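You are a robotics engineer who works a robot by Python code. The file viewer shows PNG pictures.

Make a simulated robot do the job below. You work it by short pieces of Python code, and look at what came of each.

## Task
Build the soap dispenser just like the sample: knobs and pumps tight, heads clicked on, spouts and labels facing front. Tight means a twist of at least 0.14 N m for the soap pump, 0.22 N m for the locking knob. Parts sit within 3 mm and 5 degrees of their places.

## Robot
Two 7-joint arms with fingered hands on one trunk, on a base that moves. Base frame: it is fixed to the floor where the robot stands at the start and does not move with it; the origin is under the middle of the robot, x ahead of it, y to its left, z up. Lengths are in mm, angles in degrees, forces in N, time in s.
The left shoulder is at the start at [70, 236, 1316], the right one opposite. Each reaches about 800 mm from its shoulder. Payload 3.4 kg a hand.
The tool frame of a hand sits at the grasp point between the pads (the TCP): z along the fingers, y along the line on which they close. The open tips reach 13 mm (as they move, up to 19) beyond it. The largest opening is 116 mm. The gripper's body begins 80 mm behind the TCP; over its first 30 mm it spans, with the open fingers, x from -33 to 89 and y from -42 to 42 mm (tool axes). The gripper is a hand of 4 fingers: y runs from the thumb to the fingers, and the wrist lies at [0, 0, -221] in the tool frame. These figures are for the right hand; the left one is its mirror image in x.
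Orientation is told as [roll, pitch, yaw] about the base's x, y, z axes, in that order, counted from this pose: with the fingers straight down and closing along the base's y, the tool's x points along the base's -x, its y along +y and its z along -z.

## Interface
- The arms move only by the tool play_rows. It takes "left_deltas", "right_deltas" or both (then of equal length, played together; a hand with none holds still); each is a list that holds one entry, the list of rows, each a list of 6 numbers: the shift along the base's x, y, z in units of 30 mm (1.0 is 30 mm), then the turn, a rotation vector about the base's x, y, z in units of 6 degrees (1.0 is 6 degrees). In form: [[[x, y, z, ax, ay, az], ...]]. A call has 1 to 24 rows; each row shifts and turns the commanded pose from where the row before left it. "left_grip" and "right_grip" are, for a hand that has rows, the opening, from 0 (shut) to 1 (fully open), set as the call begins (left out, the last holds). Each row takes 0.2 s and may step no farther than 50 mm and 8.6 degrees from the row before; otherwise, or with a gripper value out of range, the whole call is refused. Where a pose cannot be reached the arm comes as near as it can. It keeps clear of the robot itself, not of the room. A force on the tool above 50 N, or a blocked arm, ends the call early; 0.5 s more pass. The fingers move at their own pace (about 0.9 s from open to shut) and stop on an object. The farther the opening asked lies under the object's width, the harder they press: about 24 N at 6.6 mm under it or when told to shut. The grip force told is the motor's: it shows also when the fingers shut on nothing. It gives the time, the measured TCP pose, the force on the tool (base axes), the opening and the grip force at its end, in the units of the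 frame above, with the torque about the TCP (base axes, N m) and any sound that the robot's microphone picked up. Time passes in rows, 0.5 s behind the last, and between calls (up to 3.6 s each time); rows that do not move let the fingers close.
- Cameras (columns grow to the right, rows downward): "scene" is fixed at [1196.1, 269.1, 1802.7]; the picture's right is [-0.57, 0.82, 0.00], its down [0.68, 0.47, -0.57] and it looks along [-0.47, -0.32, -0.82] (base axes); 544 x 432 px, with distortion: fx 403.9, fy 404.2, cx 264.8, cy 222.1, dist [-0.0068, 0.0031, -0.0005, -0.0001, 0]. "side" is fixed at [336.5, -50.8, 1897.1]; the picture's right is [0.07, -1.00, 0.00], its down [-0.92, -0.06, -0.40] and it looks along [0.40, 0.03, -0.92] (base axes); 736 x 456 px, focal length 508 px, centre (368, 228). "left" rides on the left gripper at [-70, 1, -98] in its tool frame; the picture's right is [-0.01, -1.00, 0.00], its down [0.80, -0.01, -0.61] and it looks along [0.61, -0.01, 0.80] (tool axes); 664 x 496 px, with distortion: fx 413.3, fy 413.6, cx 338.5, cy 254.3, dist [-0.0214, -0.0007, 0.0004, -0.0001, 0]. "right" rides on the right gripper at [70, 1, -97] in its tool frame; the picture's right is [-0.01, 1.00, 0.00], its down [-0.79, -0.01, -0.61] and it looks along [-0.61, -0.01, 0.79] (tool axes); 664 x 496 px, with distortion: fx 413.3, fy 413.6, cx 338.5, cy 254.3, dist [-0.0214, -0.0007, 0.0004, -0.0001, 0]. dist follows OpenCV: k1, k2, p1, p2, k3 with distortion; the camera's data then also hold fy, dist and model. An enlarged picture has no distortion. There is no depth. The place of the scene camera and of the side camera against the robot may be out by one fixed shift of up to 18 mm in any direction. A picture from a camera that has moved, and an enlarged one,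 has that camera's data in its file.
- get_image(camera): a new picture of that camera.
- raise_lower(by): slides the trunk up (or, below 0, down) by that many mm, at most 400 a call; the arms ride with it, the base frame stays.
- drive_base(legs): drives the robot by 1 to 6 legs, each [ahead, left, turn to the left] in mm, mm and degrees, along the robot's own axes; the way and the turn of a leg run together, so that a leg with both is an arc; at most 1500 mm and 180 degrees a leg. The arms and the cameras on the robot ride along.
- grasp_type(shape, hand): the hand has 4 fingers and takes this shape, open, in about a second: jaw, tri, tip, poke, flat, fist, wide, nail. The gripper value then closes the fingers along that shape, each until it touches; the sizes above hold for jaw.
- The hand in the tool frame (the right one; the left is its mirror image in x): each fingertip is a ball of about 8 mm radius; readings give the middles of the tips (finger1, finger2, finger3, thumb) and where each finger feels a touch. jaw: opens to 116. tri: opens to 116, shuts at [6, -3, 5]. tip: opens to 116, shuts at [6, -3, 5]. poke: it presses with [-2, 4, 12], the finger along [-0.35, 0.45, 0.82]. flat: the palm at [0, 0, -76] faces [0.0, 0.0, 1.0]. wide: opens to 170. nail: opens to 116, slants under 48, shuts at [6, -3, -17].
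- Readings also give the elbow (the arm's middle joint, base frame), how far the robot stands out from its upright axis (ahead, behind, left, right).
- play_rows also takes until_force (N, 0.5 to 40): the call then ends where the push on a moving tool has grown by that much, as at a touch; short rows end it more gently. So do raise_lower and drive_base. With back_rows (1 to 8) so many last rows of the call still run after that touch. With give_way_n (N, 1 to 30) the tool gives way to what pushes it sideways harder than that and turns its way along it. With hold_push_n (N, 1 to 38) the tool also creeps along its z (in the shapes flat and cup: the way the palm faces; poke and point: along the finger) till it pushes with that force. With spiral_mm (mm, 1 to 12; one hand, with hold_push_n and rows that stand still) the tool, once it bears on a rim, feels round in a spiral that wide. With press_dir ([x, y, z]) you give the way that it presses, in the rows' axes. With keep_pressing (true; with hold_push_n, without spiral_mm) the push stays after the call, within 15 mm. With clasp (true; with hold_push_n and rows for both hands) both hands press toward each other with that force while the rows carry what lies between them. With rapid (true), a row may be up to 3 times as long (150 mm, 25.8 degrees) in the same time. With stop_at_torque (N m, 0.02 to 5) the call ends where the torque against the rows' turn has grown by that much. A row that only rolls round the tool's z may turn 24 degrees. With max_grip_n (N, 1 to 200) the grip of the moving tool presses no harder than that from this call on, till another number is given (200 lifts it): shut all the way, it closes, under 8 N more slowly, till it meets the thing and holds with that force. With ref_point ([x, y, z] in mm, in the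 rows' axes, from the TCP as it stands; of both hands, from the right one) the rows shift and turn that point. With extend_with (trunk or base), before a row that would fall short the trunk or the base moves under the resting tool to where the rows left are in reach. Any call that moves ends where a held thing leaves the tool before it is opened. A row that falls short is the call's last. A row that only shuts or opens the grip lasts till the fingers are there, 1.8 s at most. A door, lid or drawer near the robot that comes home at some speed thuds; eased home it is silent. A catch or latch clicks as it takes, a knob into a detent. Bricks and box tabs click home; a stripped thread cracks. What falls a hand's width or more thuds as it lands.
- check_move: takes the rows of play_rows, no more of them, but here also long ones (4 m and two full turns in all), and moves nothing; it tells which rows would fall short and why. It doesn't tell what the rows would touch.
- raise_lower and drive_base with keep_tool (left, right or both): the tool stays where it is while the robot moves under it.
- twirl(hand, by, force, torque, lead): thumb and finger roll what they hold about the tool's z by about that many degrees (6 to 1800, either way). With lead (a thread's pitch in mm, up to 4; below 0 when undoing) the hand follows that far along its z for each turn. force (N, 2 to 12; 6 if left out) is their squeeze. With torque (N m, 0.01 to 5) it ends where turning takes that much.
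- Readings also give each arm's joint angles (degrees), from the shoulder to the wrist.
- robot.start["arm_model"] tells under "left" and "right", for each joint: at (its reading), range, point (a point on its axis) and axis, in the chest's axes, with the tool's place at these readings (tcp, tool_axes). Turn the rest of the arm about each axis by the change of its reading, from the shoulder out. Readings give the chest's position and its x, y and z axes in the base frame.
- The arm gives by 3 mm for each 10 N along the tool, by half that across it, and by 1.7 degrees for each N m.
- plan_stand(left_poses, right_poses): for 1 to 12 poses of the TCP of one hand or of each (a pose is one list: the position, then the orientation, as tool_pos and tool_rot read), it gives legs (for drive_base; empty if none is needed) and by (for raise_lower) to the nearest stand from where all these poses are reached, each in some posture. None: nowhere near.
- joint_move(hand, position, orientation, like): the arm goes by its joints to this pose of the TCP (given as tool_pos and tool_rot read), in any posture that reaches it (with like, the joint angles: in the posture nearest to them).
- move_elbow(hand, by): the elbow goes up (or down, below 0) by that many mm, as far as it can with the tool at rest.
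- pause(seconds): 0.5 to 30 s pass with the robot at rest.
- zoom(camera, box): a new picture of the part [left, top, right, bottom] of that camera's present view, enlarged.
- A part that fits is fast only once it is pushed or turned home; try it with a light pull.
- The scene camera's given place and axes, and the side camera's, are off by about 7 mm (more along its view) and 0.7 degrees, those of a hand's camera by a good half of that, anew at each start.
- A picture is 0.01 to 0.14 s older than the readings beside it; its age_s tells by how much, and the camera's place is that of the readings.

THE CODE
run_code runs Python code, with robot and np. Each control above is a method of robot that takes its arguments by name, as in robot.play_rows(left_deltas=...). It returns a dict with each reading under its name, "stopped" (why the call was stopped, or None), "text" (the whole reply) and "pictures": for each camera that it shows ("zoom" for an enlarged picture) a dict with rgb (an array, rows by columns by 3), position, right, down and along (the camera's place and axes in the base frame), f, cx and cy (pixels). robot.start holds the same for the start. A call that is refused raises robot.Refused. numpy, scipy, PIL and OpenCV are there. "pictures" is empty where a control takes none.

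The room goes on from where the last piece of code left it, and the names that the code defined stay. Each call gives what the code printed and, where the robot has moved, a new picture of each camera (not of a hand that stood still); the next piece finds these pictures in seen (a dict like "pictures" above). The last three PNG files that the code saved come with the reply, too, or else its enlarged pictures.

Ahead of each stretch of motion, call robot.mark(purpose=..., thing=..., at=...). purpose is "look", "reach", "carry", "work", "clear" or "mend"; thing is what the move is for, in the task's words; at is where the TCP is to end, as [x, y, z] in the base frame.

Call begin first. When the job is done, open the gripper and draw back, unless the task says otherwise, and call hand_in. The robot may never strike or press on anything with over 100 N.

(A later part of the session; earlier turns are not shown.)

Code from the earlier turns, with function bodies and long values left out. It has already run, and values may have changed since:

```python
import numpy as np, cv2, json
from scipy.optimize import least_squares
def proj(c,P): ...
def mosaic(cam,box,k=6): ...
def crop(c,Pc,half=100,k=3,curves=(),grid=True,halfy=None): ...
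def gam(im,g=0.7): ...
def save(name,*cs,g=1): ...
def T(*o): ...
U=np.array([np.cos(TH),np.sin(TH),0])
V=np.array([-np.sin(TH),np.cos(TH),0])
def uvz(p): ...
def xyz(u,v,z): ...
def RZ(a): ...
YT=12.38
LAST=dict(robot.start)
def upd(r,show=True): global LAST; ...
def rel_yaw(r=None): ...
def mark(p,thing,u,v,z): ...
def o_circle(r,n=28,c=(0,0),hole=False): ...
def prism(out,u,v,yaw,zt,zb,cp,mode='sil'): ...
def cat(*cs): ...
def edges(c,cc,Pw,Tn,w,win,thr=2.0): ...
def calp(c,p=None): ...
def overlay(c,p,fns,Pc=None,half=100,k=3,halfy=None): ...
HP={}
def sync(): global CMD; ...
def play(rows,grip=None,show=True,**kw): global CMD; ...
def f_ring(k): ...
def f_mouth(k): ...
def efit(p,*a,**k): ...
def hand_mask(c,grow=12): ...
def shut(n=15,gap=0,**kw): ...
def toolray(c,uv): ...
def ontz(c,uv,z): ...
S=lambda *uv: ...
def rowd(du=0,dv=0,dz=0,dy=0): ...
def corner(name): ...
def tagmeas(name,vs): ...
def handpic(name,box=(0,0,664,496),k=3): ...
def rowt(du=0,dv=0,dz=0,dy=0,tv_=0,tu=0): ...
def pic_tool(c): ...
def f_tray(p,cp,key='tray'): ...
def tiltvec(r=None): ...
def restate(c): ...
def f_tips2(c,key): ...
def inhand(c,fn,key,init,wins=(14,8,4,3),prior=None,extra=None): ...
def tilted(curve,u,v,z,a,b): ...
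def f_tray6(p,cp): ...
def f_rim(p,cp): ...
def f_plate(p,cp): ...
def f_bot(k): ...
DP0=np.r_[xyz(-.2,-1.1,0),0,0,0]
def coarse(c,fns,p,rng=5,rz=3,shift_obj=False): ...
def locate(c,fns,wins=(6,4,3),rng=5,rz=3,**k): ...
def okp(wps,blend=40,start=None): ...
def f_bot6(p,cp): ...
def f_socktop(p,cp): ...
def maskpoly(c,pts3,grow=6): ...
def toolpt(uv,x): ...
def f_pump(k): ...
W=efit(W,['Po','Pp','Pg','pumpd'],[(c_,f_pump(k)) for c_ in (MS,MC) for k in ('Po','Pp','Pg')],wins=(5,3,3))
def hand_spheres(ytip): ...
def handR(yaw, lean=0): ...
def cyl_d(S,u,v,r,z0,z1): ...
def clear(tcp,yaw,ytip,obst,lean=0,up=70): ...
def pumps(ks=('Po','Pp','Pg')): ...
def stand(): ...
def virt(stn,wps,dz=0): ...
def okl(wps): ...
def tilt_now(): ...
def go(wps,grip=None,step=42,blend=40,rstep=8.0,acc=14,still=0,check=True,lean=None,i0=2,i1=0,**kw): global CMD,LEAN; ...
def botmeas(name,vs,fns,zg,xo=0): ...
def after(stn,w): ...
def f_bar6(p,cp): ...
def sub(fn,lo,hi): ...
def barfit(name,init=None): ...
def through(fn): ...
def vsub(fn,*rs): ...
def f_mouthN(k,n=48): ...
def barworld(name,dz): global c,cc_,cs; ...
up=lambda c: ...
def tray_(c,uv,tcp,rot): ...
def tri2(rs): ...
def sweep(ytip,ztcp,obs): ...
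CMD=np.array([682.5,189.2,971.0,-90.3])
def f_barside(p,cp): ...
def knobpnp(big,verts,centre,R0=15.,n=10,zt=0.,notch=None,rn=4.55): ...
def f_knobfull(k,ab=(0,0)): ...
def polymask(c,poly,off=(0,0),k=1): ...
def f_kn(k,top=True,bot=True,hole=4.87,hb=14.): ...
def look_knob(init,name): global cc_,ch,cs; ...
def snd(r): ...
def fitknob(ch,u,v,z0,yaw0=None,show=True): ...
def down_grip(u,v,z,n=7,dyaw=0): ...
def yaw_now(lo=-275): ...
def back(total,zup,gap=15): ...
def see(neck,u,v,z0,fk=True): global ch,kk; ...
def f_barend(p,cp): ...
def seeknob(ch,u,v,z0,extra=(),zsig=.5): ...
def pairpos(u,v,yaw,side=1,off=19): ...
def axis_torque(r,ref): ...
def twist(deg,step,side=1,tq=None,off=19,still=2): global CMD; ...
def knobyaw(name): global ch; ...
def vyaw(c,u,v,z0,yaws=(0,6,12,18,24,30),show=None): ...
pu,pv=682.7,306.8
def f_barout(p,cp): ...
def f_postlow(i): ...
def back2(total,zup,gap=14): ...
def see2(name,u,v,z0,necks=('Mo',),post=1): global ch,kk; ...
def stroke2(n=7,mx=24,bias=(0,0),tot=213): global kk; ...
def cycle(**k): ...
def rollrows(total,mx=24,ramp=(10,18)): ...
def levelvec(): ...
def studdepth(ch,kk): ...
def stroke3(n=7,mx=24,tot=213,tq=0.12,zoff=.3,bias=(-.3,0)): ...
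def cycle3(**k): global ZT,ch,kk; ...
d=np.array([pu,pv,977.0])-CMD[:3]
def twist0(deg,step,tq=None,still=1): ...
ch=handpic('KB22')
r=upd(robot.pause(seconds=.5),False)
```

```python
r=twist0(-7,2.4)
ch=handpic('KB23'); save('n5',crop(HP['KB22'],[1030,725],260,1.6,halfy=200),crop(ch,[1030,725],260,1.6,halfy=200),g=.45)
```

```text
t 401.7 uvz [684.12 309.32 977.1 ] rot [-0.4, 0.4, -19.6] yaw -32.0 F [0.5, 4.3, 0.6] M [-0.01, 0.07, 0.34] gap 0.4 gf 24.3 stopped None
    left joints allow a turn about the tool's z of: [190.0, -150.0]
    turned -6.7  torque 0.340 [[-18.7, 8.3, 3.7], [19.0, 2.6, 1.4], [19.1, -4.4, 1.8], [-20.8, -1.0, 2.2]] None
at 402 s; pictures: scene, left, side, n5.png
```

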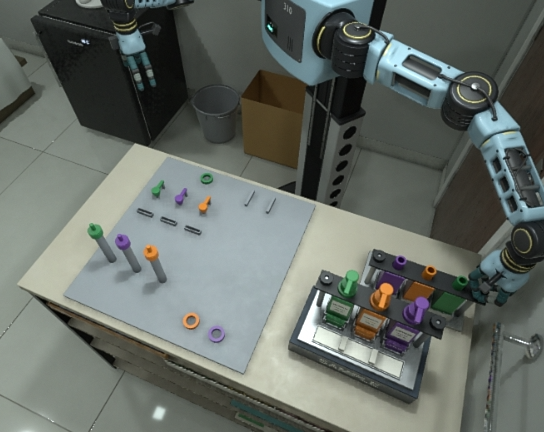

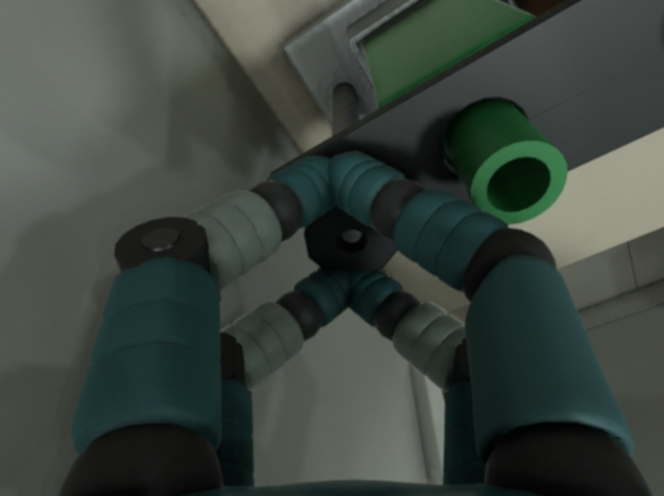

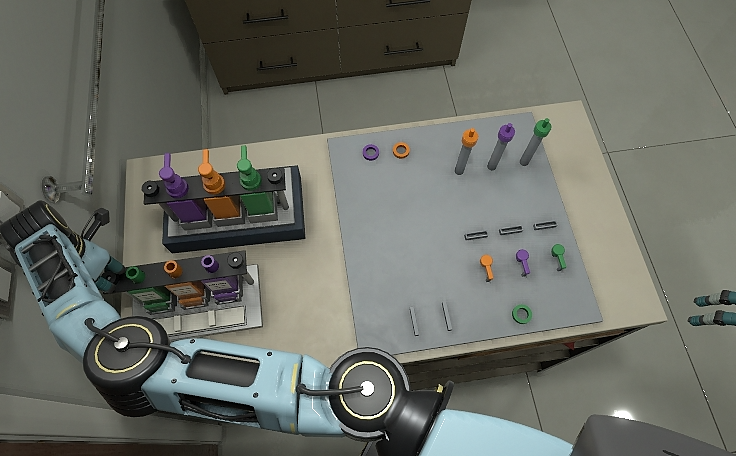

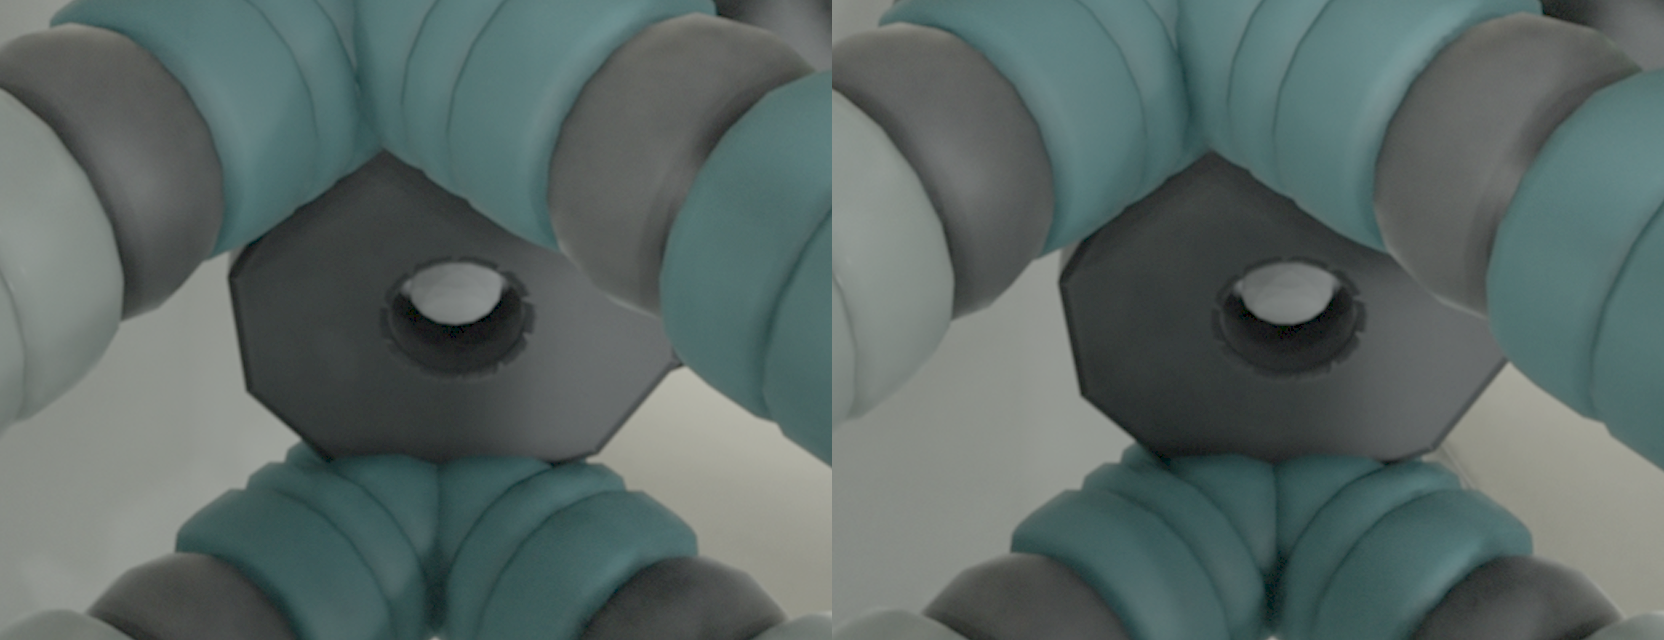

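```python
def pose(u,v,z,yaw): return [float(a) for a in xyz(u,v,z)]+[0.,0.,float((yaw+YT+180)%360-180)]
for nm,ps in (('ring o',[(958,-309.5,840,-90),(682.7,188.8,1015,-90)]),('pump o',[(883.5,-436.6,980,-90),(883.5,-436.6,1125,-90),(682.7,188.8,1135,-90),(682.7,188.8,990,-90)]),('pump p',[(883.5,-516.6,980,-90),(883.5,-516.6,1125,-90),(682.7,118.8,1135,-90),(682.7,118.8,990,-90)]),('pump g',[(883.5,-596.6,980,-90),(883.5,-596.6,1125,-90),(682.7,258.8,1135,-90),(682.7,258.8,990,-90)])):
    print(nm,robot.plan_stand(left_poses=[pose(*a) for a in ps])['text'][:300])
print(LAST['stands out'])
```

```text
ring o legs: [[0.0, 0.0, -30.0]]
by: -200.0
pump o legs: [[0.0, 0.0, -15.0]]
by: 0.0
pump p legs: [[0.0, 0.0, -30.0]]
by: 0.0
pump g legs: None
by: None
[521.0, 263.0, 832.0, 490.0]
at 402 s; pictures: scene, side
```

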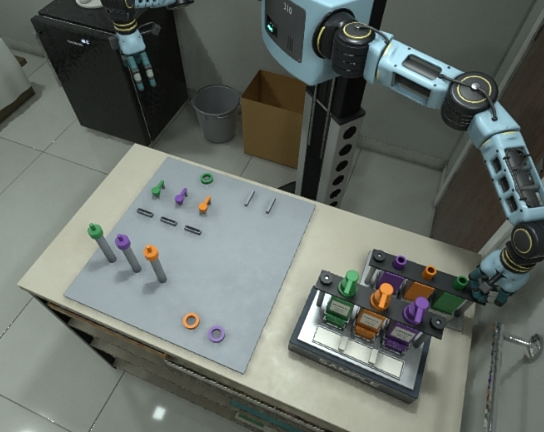

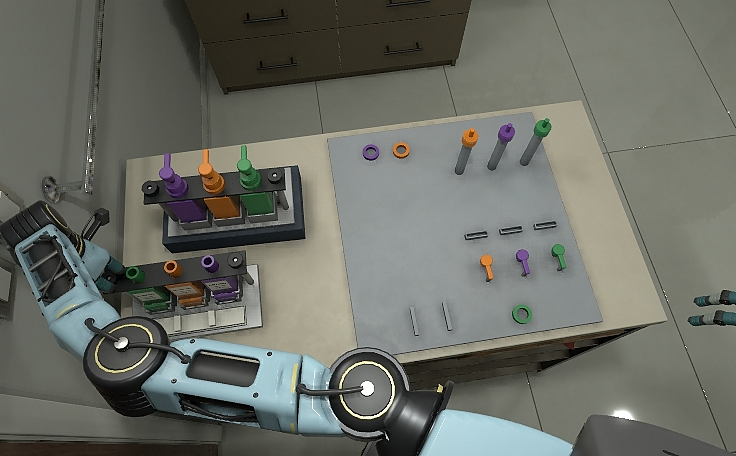

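```python
AM=robot.start['arm_model']['left']; AT=np.array(AM['at']); RG=np.array(AM['range']); PT=np.array(AM['point']); AX=np.array(AM['axis']); AX/=np.linalg.norm(AX,axis=1)[:,None]
def rod(a,t):
    K=np.array([[0,-a[2],a[1]],[a[2],0,-a[0]],[-a[1],a[0],0]]); return np.eye(3)+np.sin(t)*K+(1-np.cos(t))*K@K
def FK(q,full=False):
    R=np.eye(3); t=np.zeros(3); P_=[]; A_=[]
    for i in range(7):
        P_.append(R@PT[i]+t); A_.append(R@AX[i]); Ri=rod(AX[i],np.radians(q[i]-AT[i])); t=t+R@(PT[i]-Ri@PT[i]); R=R@Ri
    tcp=R@np.array(AM['tcp'])+t; Rt=R@np.array(AM['tool_axes']).T
    return (tcp,Rt,np.array(P_),np.array(A_)) if full else (tcp,Rt)
Cx=np.array(LAST['chest axes']); cp_=np.array(LAST['chest position'])
t_,R_=FK(LAST['left_joint angles']); print(cp_+Cx.T@t_,LAST['left_tool_pos'],cp_,LAST['robot x, y, heading'])
def tochest(stn,cz,w):
    p=RZ(-stn[2])@np.array([w[0]-stn[0],w[1]-stn[1],w[2]-cz]); p[0]-=5; return p,RZ(w[3]-stn[2])@np.diag([-1.,1,-1])
def IKm(stn,cz,w,q0=None,free_yaw=True):
    # the posture of the present branch with the widest margin to the joint limits
    p,Rg=tochest(stn,cz,w); lo=RG[:,0].copy(); hi=RG[:,1].copy(); lo[3]=28
    def res(q):
        t,R=FK(q); m=np.minimum(q-lo,hi-q)[:6]
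        return np.r_[(t-p)*1.,(R[:,2]-Rg[:,2])*300,np.exp(-m/8)*.6]
    s=least_squares(res,np.array([65,90,-85,70,85,-70,0.]) if q0 is None else q0,max_nfev=60)
    q=s.x; t,R,P_,A_=FK(q,True); m=np.minimum(q-lo,hi-q)[:6]
    return q,float(np.linalg.norm(t-p)),float(m.min()),int(m.argmin())+1,P_[3][2]+cz
T_={'ro':(958,-309.5,840,-90),'rp':(963.7,-236.3,840,-90),'Po':(883.5,-436.6,975,-90),'Pp':(883.5,-516.6,975,-90),'Pg':(883.5,-596.6,975,-90),'Pgu':(883.5,-596.6,1125,-90),'np':(682.7,118.8,990,-90),'no':(682.7,188.8,990,-90),'ng':(682.7,258.8,990,-90),'ngu':(682.7,258.8,1130,-90),'npu':(682.7,118.8,1130,-90)}
for stn,cz in (((171,-276,-38),1276),((180,-276,-53),1200),((190,-276,-68),1200),((190,-276,-68),1276),((190,-230,-68),1200),((190,-325,-68),1276)):
    print(stn,cz,' '.join('%s:%.0f/%.0f(j%d)'%(k,*IKm(stn,cz,w)[1:4]) for k,w in T_.items()))
```

```text
[599.29 450.48 977.39] [601.9, 448.8, 977.1] [ 228.6 -232.3 1275.1] [226.2, -233.3, -25.9]
(171, -276, -38) 1276 ro:47/-16(j4) rp:40/-15(j4) Po:13/-14(j4) Pp:42/-15(j4) Pg:76/-16(j4) Pgu:73/-16(j4) np:0/18(j2) no:0/20(j2) ng:0/22(j2) ngu:0/18(j2) npu:0/14(j2)
(180, -276, -53) 1200 ro:0/-3(j4) rp:0/3(j4) Po:0/30(j4) Pp:0/0(j4) Pg:28/-15(j4) Pgu:39/-15(j4) np:0/-6(j2) no:0/-2(j2) ng:0/5(j2) ngu:0/6(j2) npu:0/-14(j2)
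(190, -276, -68) 1200 ro:0/24(j4) rp:0/23(j4) Po:0/26(j6) Pp:0/30(j6) Pg:0/10(j4) Pgu:3/-11(j4) np:0/-6(j2) no:0/-6(j6) ng:0/6(j4) ngu:6/-13(j4) npu:0/-13(j2)
(190, -276, -68) 1276 ro:0/7(j4) rp:0/4(j4) Po:0/39(j6) Pp:0/33(j4) Pg:0/5(j4) Pgu:0/6(j4) np:0/-0(j2) no:0/2(j2) ng:0/2(j4) ngu:0/0(j4) npu:0/-10(j2)
(190, -230, -68) 1200 ro:0/20(j4) rp:0/22(j4) Po:0/29(j6) Pp:0/24(j4) Pg:9/-13(j4) Pgu:21/-15(j4) np:0/-8(j2) no:0/-5(j2) ng:0/-3(j6) ngu:0/-4(j2) npu:0/-14(j2)
(190, -325, -68) 1276 ro:0/10(j4) rp:0/-0(j4) Po:0/42(j6) Pp:0/39(j6) Pg:0/25(j4) Pgu:0/23(j6) np:0/1(j2) no:0/3(j2) ng:24/-15(j4) ngu:25/-15(j4) npu:0/-6(j2)
at 402 s; pictures: none, as the robot has not moved
```

```python
import time
T_.update({'nou':(682.7,188.8,1125,-90),'npu':(682.7,118.8,1125,-90),'Pou':(883.5,-436.6,1115,-90),'Ppu':(883.5,-516.6,1115,-90),'npr':(682.7,118.8,1012,-90),'nor':(682.7,188.8,1012,-90)})
def marg(stn,cz,k):
    q,e,m,j,ez=IKm(stn,cz,T_[k]); 
    if j==4: m=m+10
    return m-e*3
t0=time.time(); res=[]
for h in (-46,-53,-60):
    u=170+(-38-h)*20/30.
    for v in (-290,-330,-370):
        for cz in (1200,1250,1300):
            stn=(u,v,h); m={k:marg(stn,cz,k) for k in ('ro','rp','npr','nor','Po','Pp','Ppu','npu','nou')}
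            res.append((stn,cz,m)); print(np.round(stn),cz,' '.join('%s:%.0f'%a for a in m.items()))
        if time.time()-t0>100: break
```

```text
[ 175. -290.  -46.] 1200 ro:-35 rp:-21 npr:3 nor:6 Po:28 Pp:-34 Ppu:-65 npu:5 nou:7
[ 175. -290.  -46.] 1250 ro:-64 rp:-51 npr:5 nor:7 Po:26 Pp:-39 Ppu:-47 npu:4 nou:6
[ 175. -290.  -46.] 1300 ro:-102 rp:-89 npr:12 nor:15 Po:21 Pp:-53 Ppu:-36 npu:3 nou:6
[ 175. -330.  -46.] 1200 ro:-19 rp:-15 npr:2 nor:9 Po:38 Pp:10 Ppu:-22 npu:5 nou:9
[ 175. -330.  -46.] 1250 ro:-48 rp:-45 npr:7 nor:9 Po:37 Pp:7 Ppu:-1 npu:5 nou:9
[ 175. -330.  -46.] 1300 ro:-86 rp:-83 npr:14 nor:9 Po:33 Pp:-8 Ppu:9 npu:1 nou:8
[ 175. -370.  -46.] 1200 ro:-8 rp:-15 npr:6 nor:13 Po:31 Pp:28 Ppu:15 npu:7 nou:13
[ 175. -370.  -46.] 1250 ro:-38 rp:-45 npr:5 nor:16 Po:30 Pp:26 Ppu:23 npu:7 nou:12
[ 175. -370.  -46.] 1300 ro:-76 rp:-83 npr:15 nor:22 Po:41 Pp:21 Ppu:27 npu:6 nou:13
[ 180. -290.  -53.] 1200 ro:10 rp:14 npr:-3 nor:-1 Po:31 Pp:19 Ppu:-6 npu:-2 nou:1
[ 180. -290.  -53.] 1250 ro:-19 rp:-12 npr:-7 nor:7 Po:31 Pp:16 Ppu:12 npu:-3 nou:-2
[ 180. -290.  -53.] 1300 ro:-58 rp:-52 npr:-10 nor:-2 Po:38 Pp:8 Ppu:18 npu:-5 nou:-0
[ 180. -330.  -53.] 1200 ro:17 rp:15 npr:-3 nor:3 Po:27 Pp:33 Ppu:22 npu:-1 nou:4
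[ 180. -330.  -53.] 1250 ro:-6 rp:-10 npr:-4 nor:10 Po:35 Pp:32 Ppu:29 npu:-5 nou:4
[ 180. -330.  -53.] 1300 ro:-46 rp:-50 npr:-5 nor:13 Po:46 Pp:27 Ppu:33 npu:-2 nou:6
[ 180. -370.  -53.] 1200 ro:20 rp:13 npr:3 nor:11 Po:30 Pp:31 Ppu:18 npu:2 nou:20
[ 180. -370.  -53.] 1250 ro:1 rp:-15 npr:7 nor:11 Po:36 Pp:31 Ppu:23 npu:-1 nou:9
[ 180. -370.  -53.] 1300 ro:-40 rp:-54 npr:12 nor:16 Po:41 Pp:38 Ppu:28 npu:3 nou:9
[ 185. -290.  -60.] 1200 ro:26 rp:26 npr:-5 nor:-4 Po:30 Pp:37 Ppu:16 npu:-8 nou:-3
[ 185. -290.  -60.] 1250 ro:14 rp:13 npr:-0 nor:4 Po:36 Pp:35 Ppu:23 npu:-8 nou:-4
[ 185. -290.  -60.] 1300 ro:-23 rp:-23 npr:4 nor:7 Po:49 Pp:31 Ppu:36 npu:-6 nou:-0
[ 185. -330.  -60.] 1200 ro:29 rp:25 npr:-2 nor:4 Po:28 Pp:28 Ppu:17 npu:-6 nou:1
[ 185. -330.  -60.] 1250 ro:18 rp:12 npr:2 nor:6 Po:35 Pp:45 Ppu:22 npu:-6 nou:2
[ 185. -330.  -60.] 1300 ro:-14 rp:-26 npr:6 nor:9 Po:42 Pp:42 Ppu:27 npu:-3 nou:3
[ 185. -370.  -60.] 1200 ro:30 rp:22 npr:-3 nor:19 Po:25 Pp:30 Ppu:15 npu:-2 nou:-9
[ 185. -370.  -60.] 1250 ro:19 rp:6 npr:4 nor:20 Po:32 Pp:36 Ppu:20 npu:-2 nou:11
[ 185. -370.  -60.] 1300 ro:-12 rp:-34 npr:7 nor:16 Po:42 Pp:49 Ppu:25 npu:0 nou:18
at 402 s; pictures: none, as the robot has not moved
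```

```python
sync(); gu,gv=W['ringg'][:2]
mark('clear','locking knob',684,306,1010)
r=play([rowd(0,0,0,6),rowd(0,0,0,6),[0.]*6],grip=13,max_grip_n=6); print(r['left_fingertips']); sync()
wps=[(684,305,1012,-20),(694,150,1030,-50),(705,-100,1015,-88),(665,-370,960,-90),(gu+4,gv+3,912,-90),(gu,gv,872,-90)]
print(okp(wps))
```

```text
t 403.9 uvz [683.53 307.1  976.3 ] rot [-0.3, 0.5, -8.4] yaw -20.8 F [0.1, -0.3, 0.2] M [-0.01, 0.01, -0.01] gap 12.8 gf 0.0 stopped None
    left joints allow a turn about the tool's z of: [210.0, -140.0]
[[-19.3, 15.7, 4.0], [19.2, 15.1, 5.0], [18.8, -15.4, 4.9], [-18.4, -15.1, 4.7]]
every row is in reach
at 404 s; pictures: scene, left, side
```

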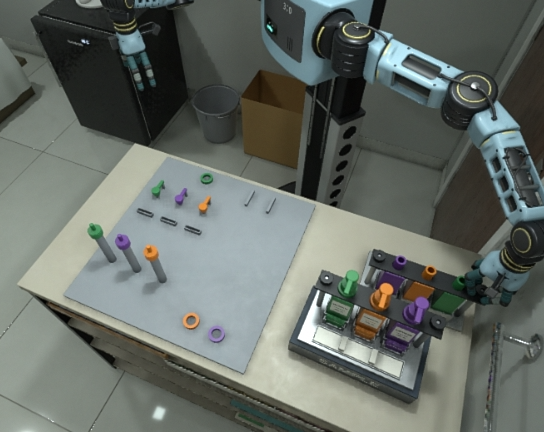

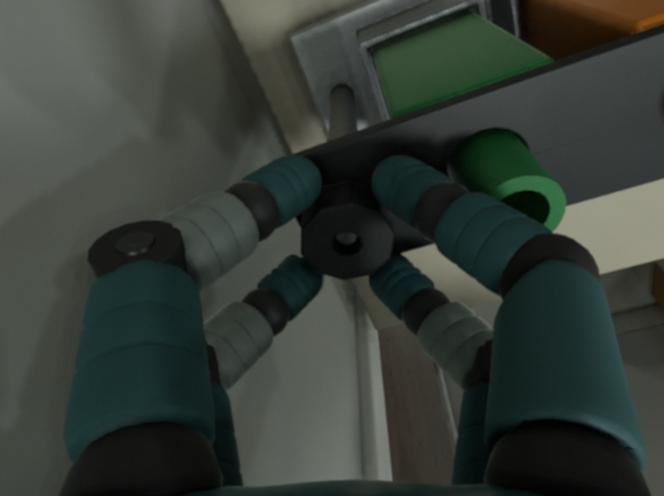

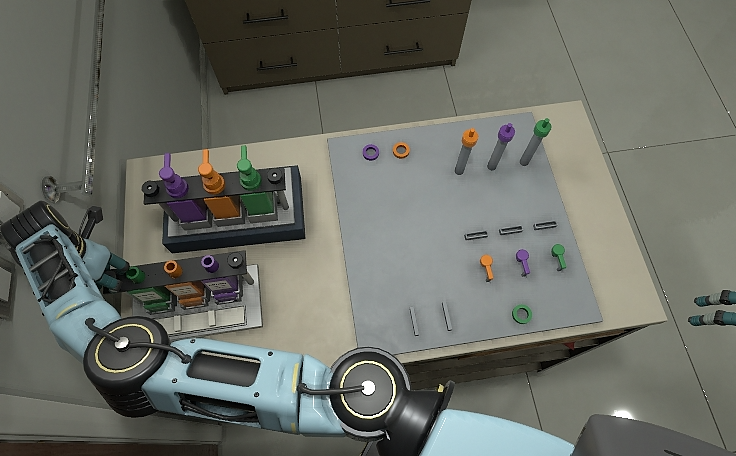

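```python
wps[0]=(684,306,1020,-21)
mark('reach','green ring',gu,gv,843)
r=go(wps,still=1,blend=[16,50,60,60,30])
ch=handpic('RG1'); hand_mask(ch); locate(ch,[f_ring('ringg')])
save('n5',overlay(ch,W,[f_ring('ringg')],Pc=[996,744],half=990,k=0.5,halfy=740))
print(LAST['left_joint angles'],uvz(np.array(LAST['left_elbow'])))
MD_s=mosaic('side',[95,245,270,345],6); MD_c=mosaic('scene',[360,238,500,325],6)
p=dict(W); p['ka']=np.array([682.7,70.8,7.7,977.,0,0]); 
SA=mosaic('side',[135,165,300,205],6); SB=mosaic('scene',[305,262,455,340],6)
def fitk(u,v,z,cams):
    best=None
    for y0 in (0,7,14,21,28):
        p=dict(W); p['ka']=np.array([u,v,y0,z,0,0.]); fn=f_kn('ka',bot=False,hole=4.7)
        q=efit(p,['ka'],[(c,fn) for c in cams],wins=(6,4,3),thr=1,prior=lambda p:[p['ka'][4:]/.2],verbose=False); sc=0
        for c in cams:
            cc=calp(c,q); P3=fn(q,cc['position']); t,n,ok=edges(c,cc,*P3,2,1); e=np.abs(np.einsum('ij,ij->i',proj(cc,P3[0])-t,n)); sc+=np.sum(((ok>0)&(e<.6))[:60])
        if best is None or sc>best[0]: best=(sc,q['ka'])
    return best
print(fitk(682.7,70.8,977.4,[MD_s,MD_c]),fitk(682.7,306.8,977.4,[MD_s,MD_c]))
save('n3',gam(cv2.resize(MD_s['rgb'],None,fx=1,fy=1),.7),gam(MD_c['rgb'],.7))
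```

```text
t 409.6 uvz [ 522.77 -491.1   873.2 ] rot [0.0, -0.4, -77.8] yaw -90.2 F [-0.3, 0.6, -0.2] M [0.0, -0.03, 0.01] gap 12.8 gf 0.0 stopped None
    left joints allow a turn about the tool's z of: [290.0, -60.0]
    rows 23 meas-cmd [-0.88 -2.2   1.2  -0.18] tilt [-0.  -0.4]
fit [(30, 0.18)]
dp [-0.78 -1.3   0.62] [-0.    0.01 -0.  ] sd [0.14 0.17 0.35 0.15 0.15 0.15]
true TCP [ 521.55 -491.33  873.41  -90.13]
[65.7, 26.3, -94.4, 98.6, 65.5, -78.4, 113.7] [ 616.58 -208.75 1165.8 ]
(np.int64(72), array([682.66,  70.56,   7.74, 978.52,  -0.03,   0.01])) (np.int64(86), array([682.64, 306.62,  11.29, 978.26,  -0.09,   0.  ]))
at 410 s; pictures: scene, left, side, n5.png, n3.png
```

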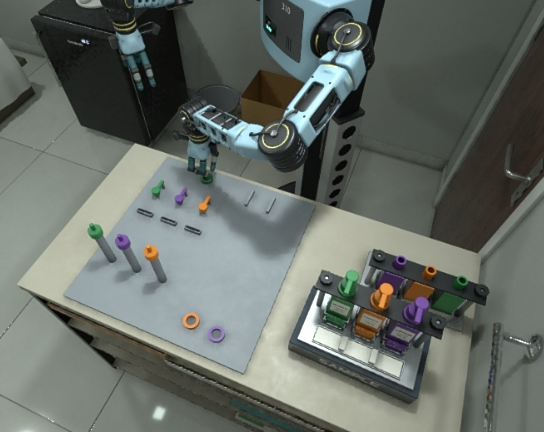

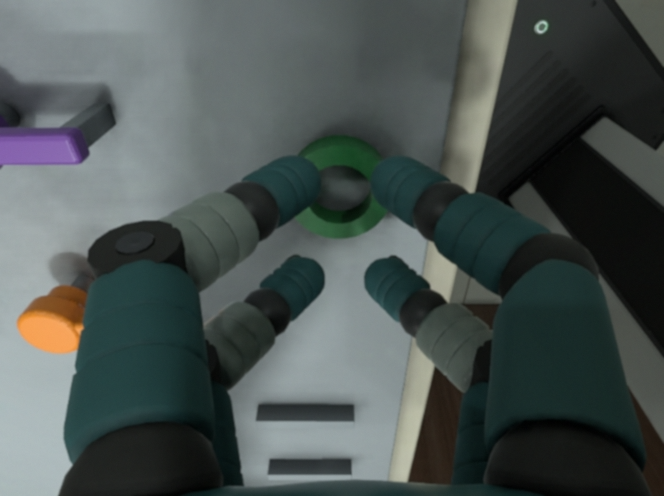

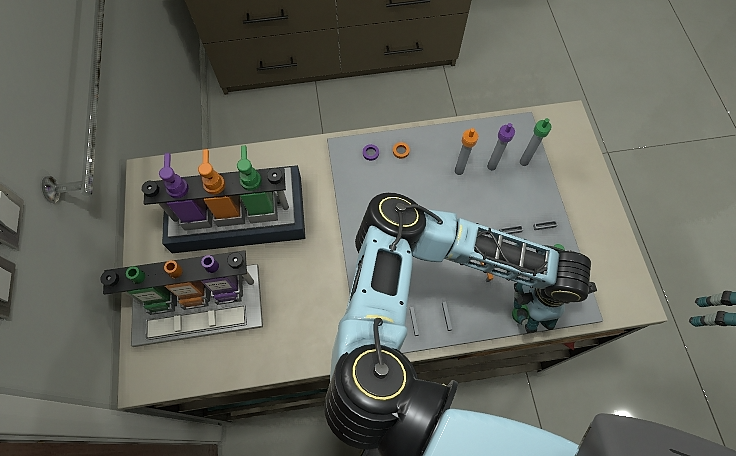

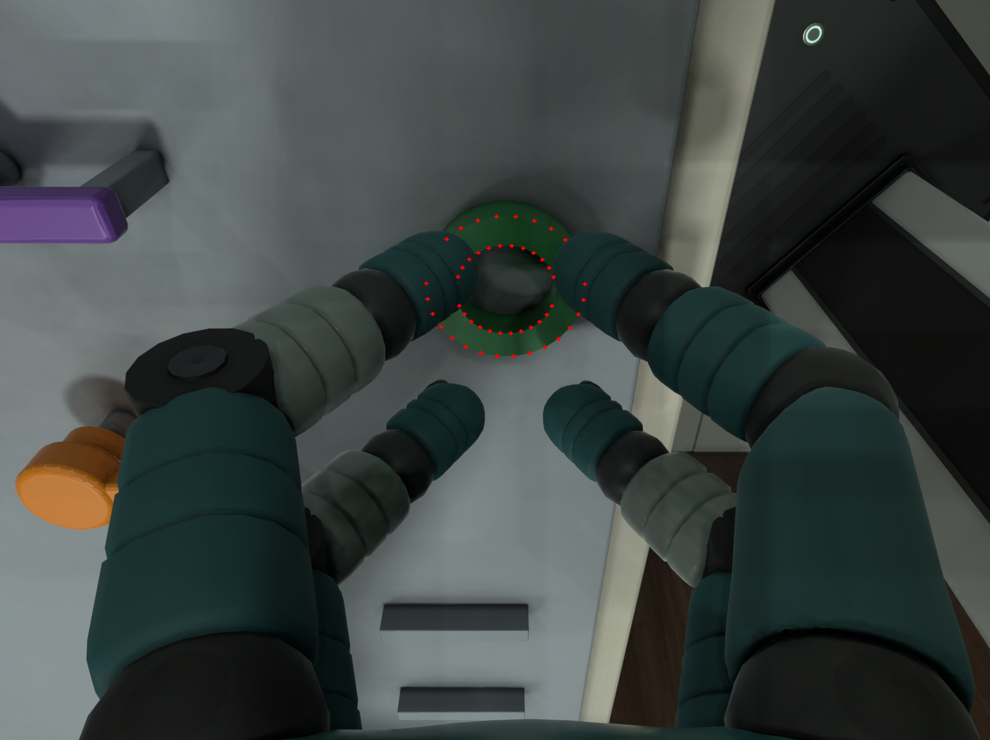

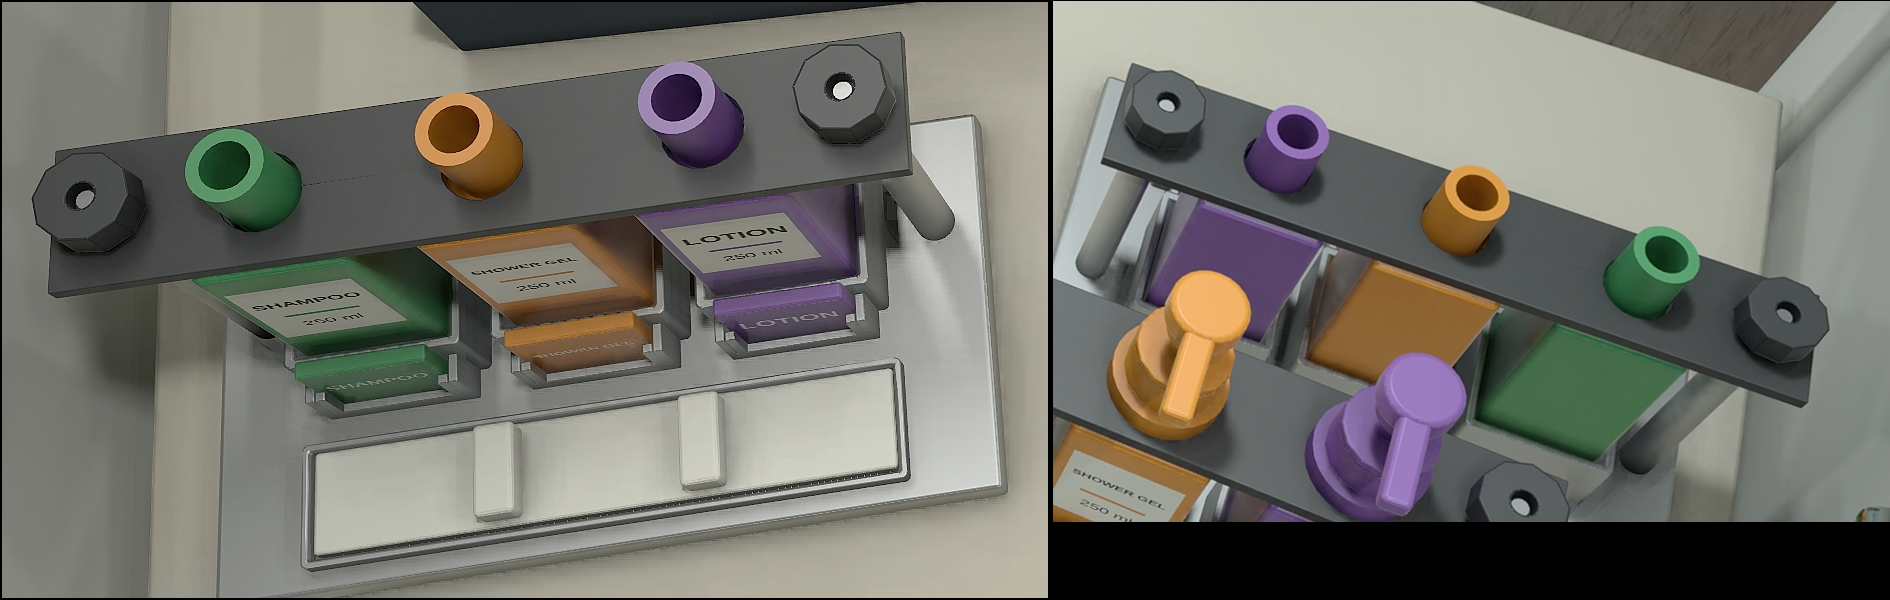

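```python
def necks(ks=('Mp','Mo','Mg'),cams=None):
    for k in ks:
        q=efit(dict(W),[k],[(c,f_mouthN(k,24)) for c in cams],wins=(6,4,3),thr=1,verbose=False); W[k]=q[k].copy(); print(k,W[k])
necks(cams=[MD_s,MD_c])
def fitks(u,v,z,cams):
    sc,k=fitk(u,v,z,cams); p=dict(W); p['s']=np.array([k[0],k[1],k[3]-5])
    def fst(p,cp):
        P,Tn,w=prism(o_circle(3.0,24),*p['s'][:2],0,p['s'][2],0,cp,'top'); X=P+(cp-P)*((k[3]-.3-P[:,2])/(cp[2]-P[:,2]))[:,None]
        return P,Tn,w*(np.hypot(X@U-k[0],X@V-k[1])<3.8)
    q=efit(p,['s'],[(c,fst) for c in cams],wins=(5,3,2),thr=3,prior=lambda p:[(p['s'][:2]-k[:2])/.1],verbose=False)
    print(np.round(k,2),sc,'stud top',np.round(q['s'][2],2),'depth %.2f'%(k[3]-q['s'][2]))
fitks(682.7,70.8,977.4,[MD_s,MD_c]); fitks(682.7,306.8,977.4,[MD_s,MD_c])
for a,b in (((275.6,175.2),(325.6,277.0)),((150.3,188.5),(438.6,322.6))):
    P_,e=T((SA,((a[0]-135)*6,(a[1]-165)*6)),(SB,((b[0]-305)*6,(b[1]-262)*6))); P_=uvz(P_); print(P_,e); fitks(*P_,[SA,SB])
```

```text
Mp [682.89 119.16 987.23]
Mo [683.06 188.01 987.23]
Mg [682.04 258.26 987.27]
[682.66  70.56   7.74 978.52  -0.03   0.01] 72 stud top 973.94 depth 4.58
[682.64 306.62  11.29 978.26  -0.09   0.  ] 86 stud top 973.92 depth 4.33
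[ 818.94  -28.09 1035.51] [0.2, 0.2]
[ 819.52  -26.21   -1.97 1038.8    -0.      0.  ] 66 stud top 1034.07 depth 4.74
[ 828.05  210.05 1033.33] [0.7, 0.7]
[ 828.69  210.09    2.33 1031.23    0.01    0.03] 19 stud top 1027.18 depth 4.05
at 410 s; pictures: none, as the robot has not moved
```

```python
def pickring(key,n=6,bias=(0,0)):
    u,v=W[key][:2]; d=np.array([u+bias[0],v+bias[1],843.0])-CMD[:3]; lv=levelvec(); lv=lv if np.linalg.norm(lv)>.45 else lv*0
    rows=[rowd(d[0]*.5,d[1]*.5,d[2]*.18),rowd(d[0]*.3,d[1]*.3,d[2]*.30),rowd(d[0]*.2,d[1]*.2,d[2]*.28),rowd(0,0,d[2]*.17),rowd(0,0,d[2]*.07),[0.]*6]
    for q_ in rows[:2]: q_[3:5]=[float(a) for a in lv[:2]/12]
    r=play(rows,grip=38); print(r.get('left_touch'))
    r=shut(n); print(r.get('left_touch')); return r
r=pickring('ringg',bias=(-.7,-.7))
ch=handpic('RG2'); save('n4',crop(ch,[1030,690],400,1.2,halfy=300),g=.6)
```

```text
t 410.9 uvz [ 525.22 -486.    842.  ] rot [0.0, -0.4, -77.8] yaw -90.2 F [0.1, -1.1, -0.5] M [-0.03, -0.01, 0.02] gap 37.1 gf 0.0 stopped None
    left joints allow a turn about the tool's z of: [290.0, -100.0]
None
t 411.7 uvz [ 524.65 -485.78  841.7 ] rot [0.0, -0.4, -77.8] yaw -90.2 F [-0.4, 0.1, 0.6] M [-0.04, -0.02, 0.02] gap 17.9 gf 2.5 stopped None
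    left_mean force: [-0.13, -0.26, 0.77] | left_touch: [[-14.0, 13.3, 5.8], [15.1, 17.9, 6.2], [13.7, -12.6, 5.4], [-13.8, -15.7, 9.3]] | left joints allow a turn about the tool's z of: [290.0, -100.0]
    tips [[-19.6, 20.0, 4.9], [19.0, 20.2, 4.7], [17.9, -17.8, 5.1], [-18.5, -17.3, 4.4]]
[[-14.0, 13.3, 5.8], [15.1, 17.9, 6.2], [13.7, -12.6, 5.4], [-13.8, -15.7, 9.3]]
at 412 s; pictures: scene, left, side, n4.png
```

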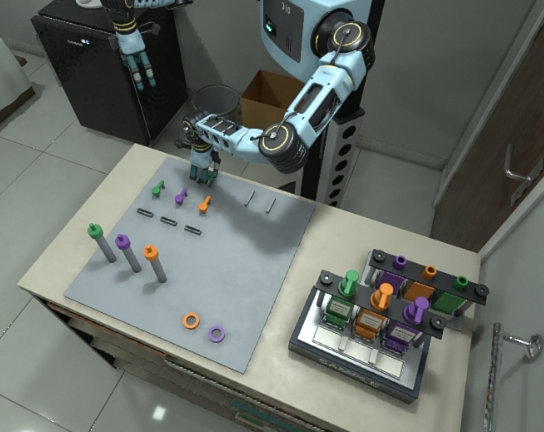

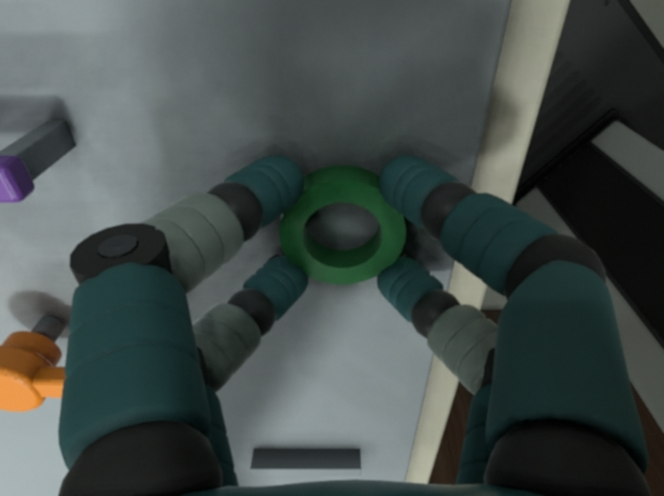

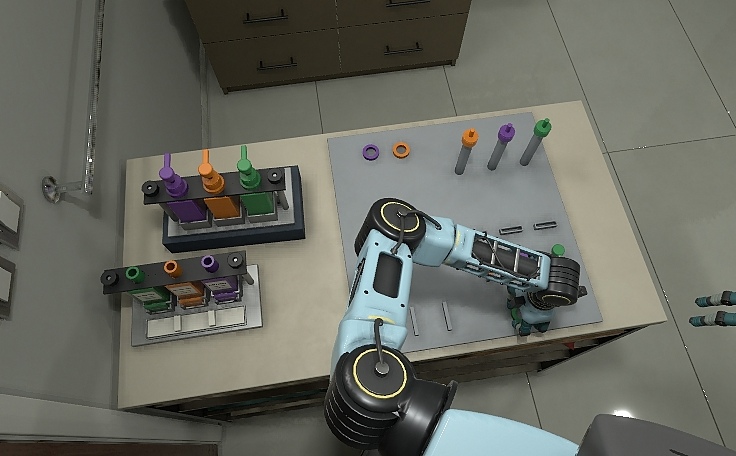

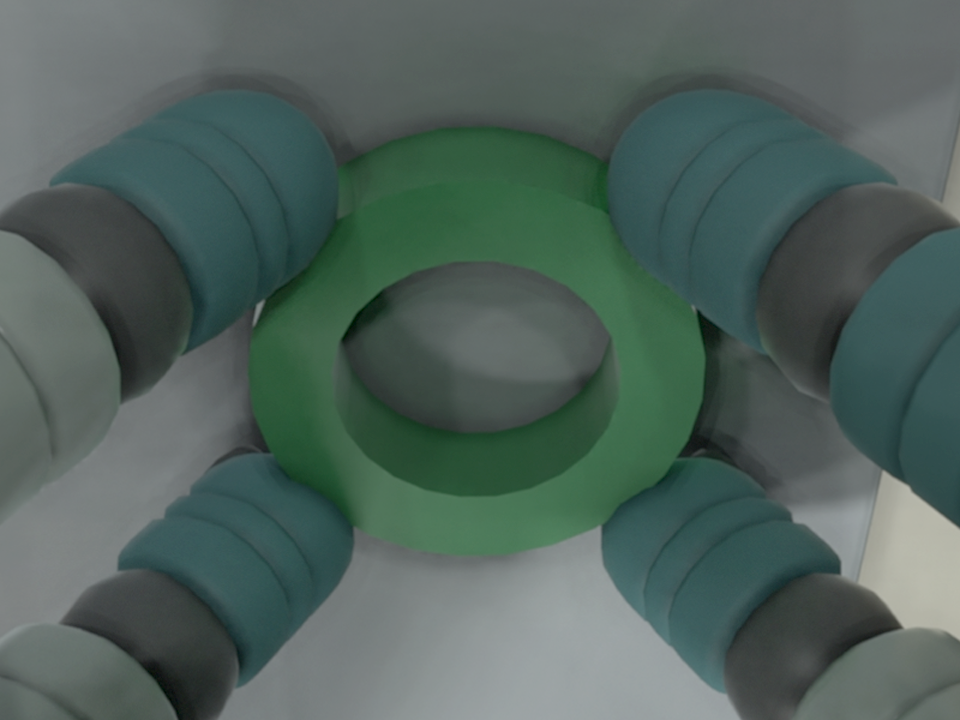

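```python
sync(); nu,nv=W['Mg'][:2]
wps=[(gu+2,gv+3,905,-90),(665,-370,965,-90),(706,-100,1020,-90),(697,120,1035,-90),(nu,nv-1,1034,-90),(nu-.7,nv-.5,1010,-90)]
print(okp(wps))
mark('carry','green ring',nu,nv,973)
r=go(wps,still=1,blend=[35,60,60,60,18],acc=12)
print(r['left_fingertips'],r.get('left_touch'))
def f_ring6(k):
    def f(p,cp):
        u,v,z,a,b=p[k]; ro,ri,h=p['ringd']
        return tilted(cat(prism(o_circle(ro,60),u,v,0,z,z-h,cp,'sil'),prism(o_circle(ri,40,hole=True),u,v,0,z,z-h,cp,'top'),prism(o_circle(ri,40,hole=True),u,v,0,z,z-h,cp,'sil')),u,v,z,a,b)
    return f
ch=handpic('RG3'); hand_mask(ch,6); ch['dp']=DP0.copy()
p=dict(W); t=uvz(ch['tcp']); p['rr']=np.array([t[0],t[1],t[2]-3.5,0,0])
save('n5',overlay(ch,p,[f_ring6('rr'),f_mouth('Mg'),f_mouth('Mo'),f_barout],Pc=[1030,560],half=600,k=.9,halfy=560),g=.7)
cs=mosaic('side',[95,235,190,305],6); cc_=mosaic('scene',[430,235,510,305],6); save('n3',gam(cv2.resize(cs['rgb'],None,fx=1.6,fy=1.6),.7),gam(cv2.resize(cc_['rgb'],None,fx=1.6,fy=1.6),.7))
```

```text
every row is in reach
t 417.5 uvz [ 681.96  257.48 1010.2 ] rot [-0.1, -0.4, -77.8] yaw -90.2 F [-0.5, 0.6, 0.0] M [0.0, -0.02, -0.01] gap 15.1 gf 5.7 stopped None
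    left_touch: [[-15.8, 12.8, 3.3], [16.0, 12.8, 4.3], [14.6, -11.8, 3.5], [-16.1, -8.8, 4.2]] | left joints allow a turn about the tool's z of: [150.0, -190.0]
    rows 21 meas-cmd [ 0.62 -0.28  0.2  -0.18] tilt [-0.1 -0.4]
[[-19.5, 16.9, 3.9], [19.5, 14.5, 4.0], [19.3, -15.7, 4.0], [-19.0, -11.5, 4.5]] [[-15.8, 12.8, 3.3], [16.0, 12.8, 4.3], [14.6, -11.8, 3.5], [-16.1, -8.8, 4.2]]
at 417 s; pictures: scene, left, side, n5.png, n3.png
```

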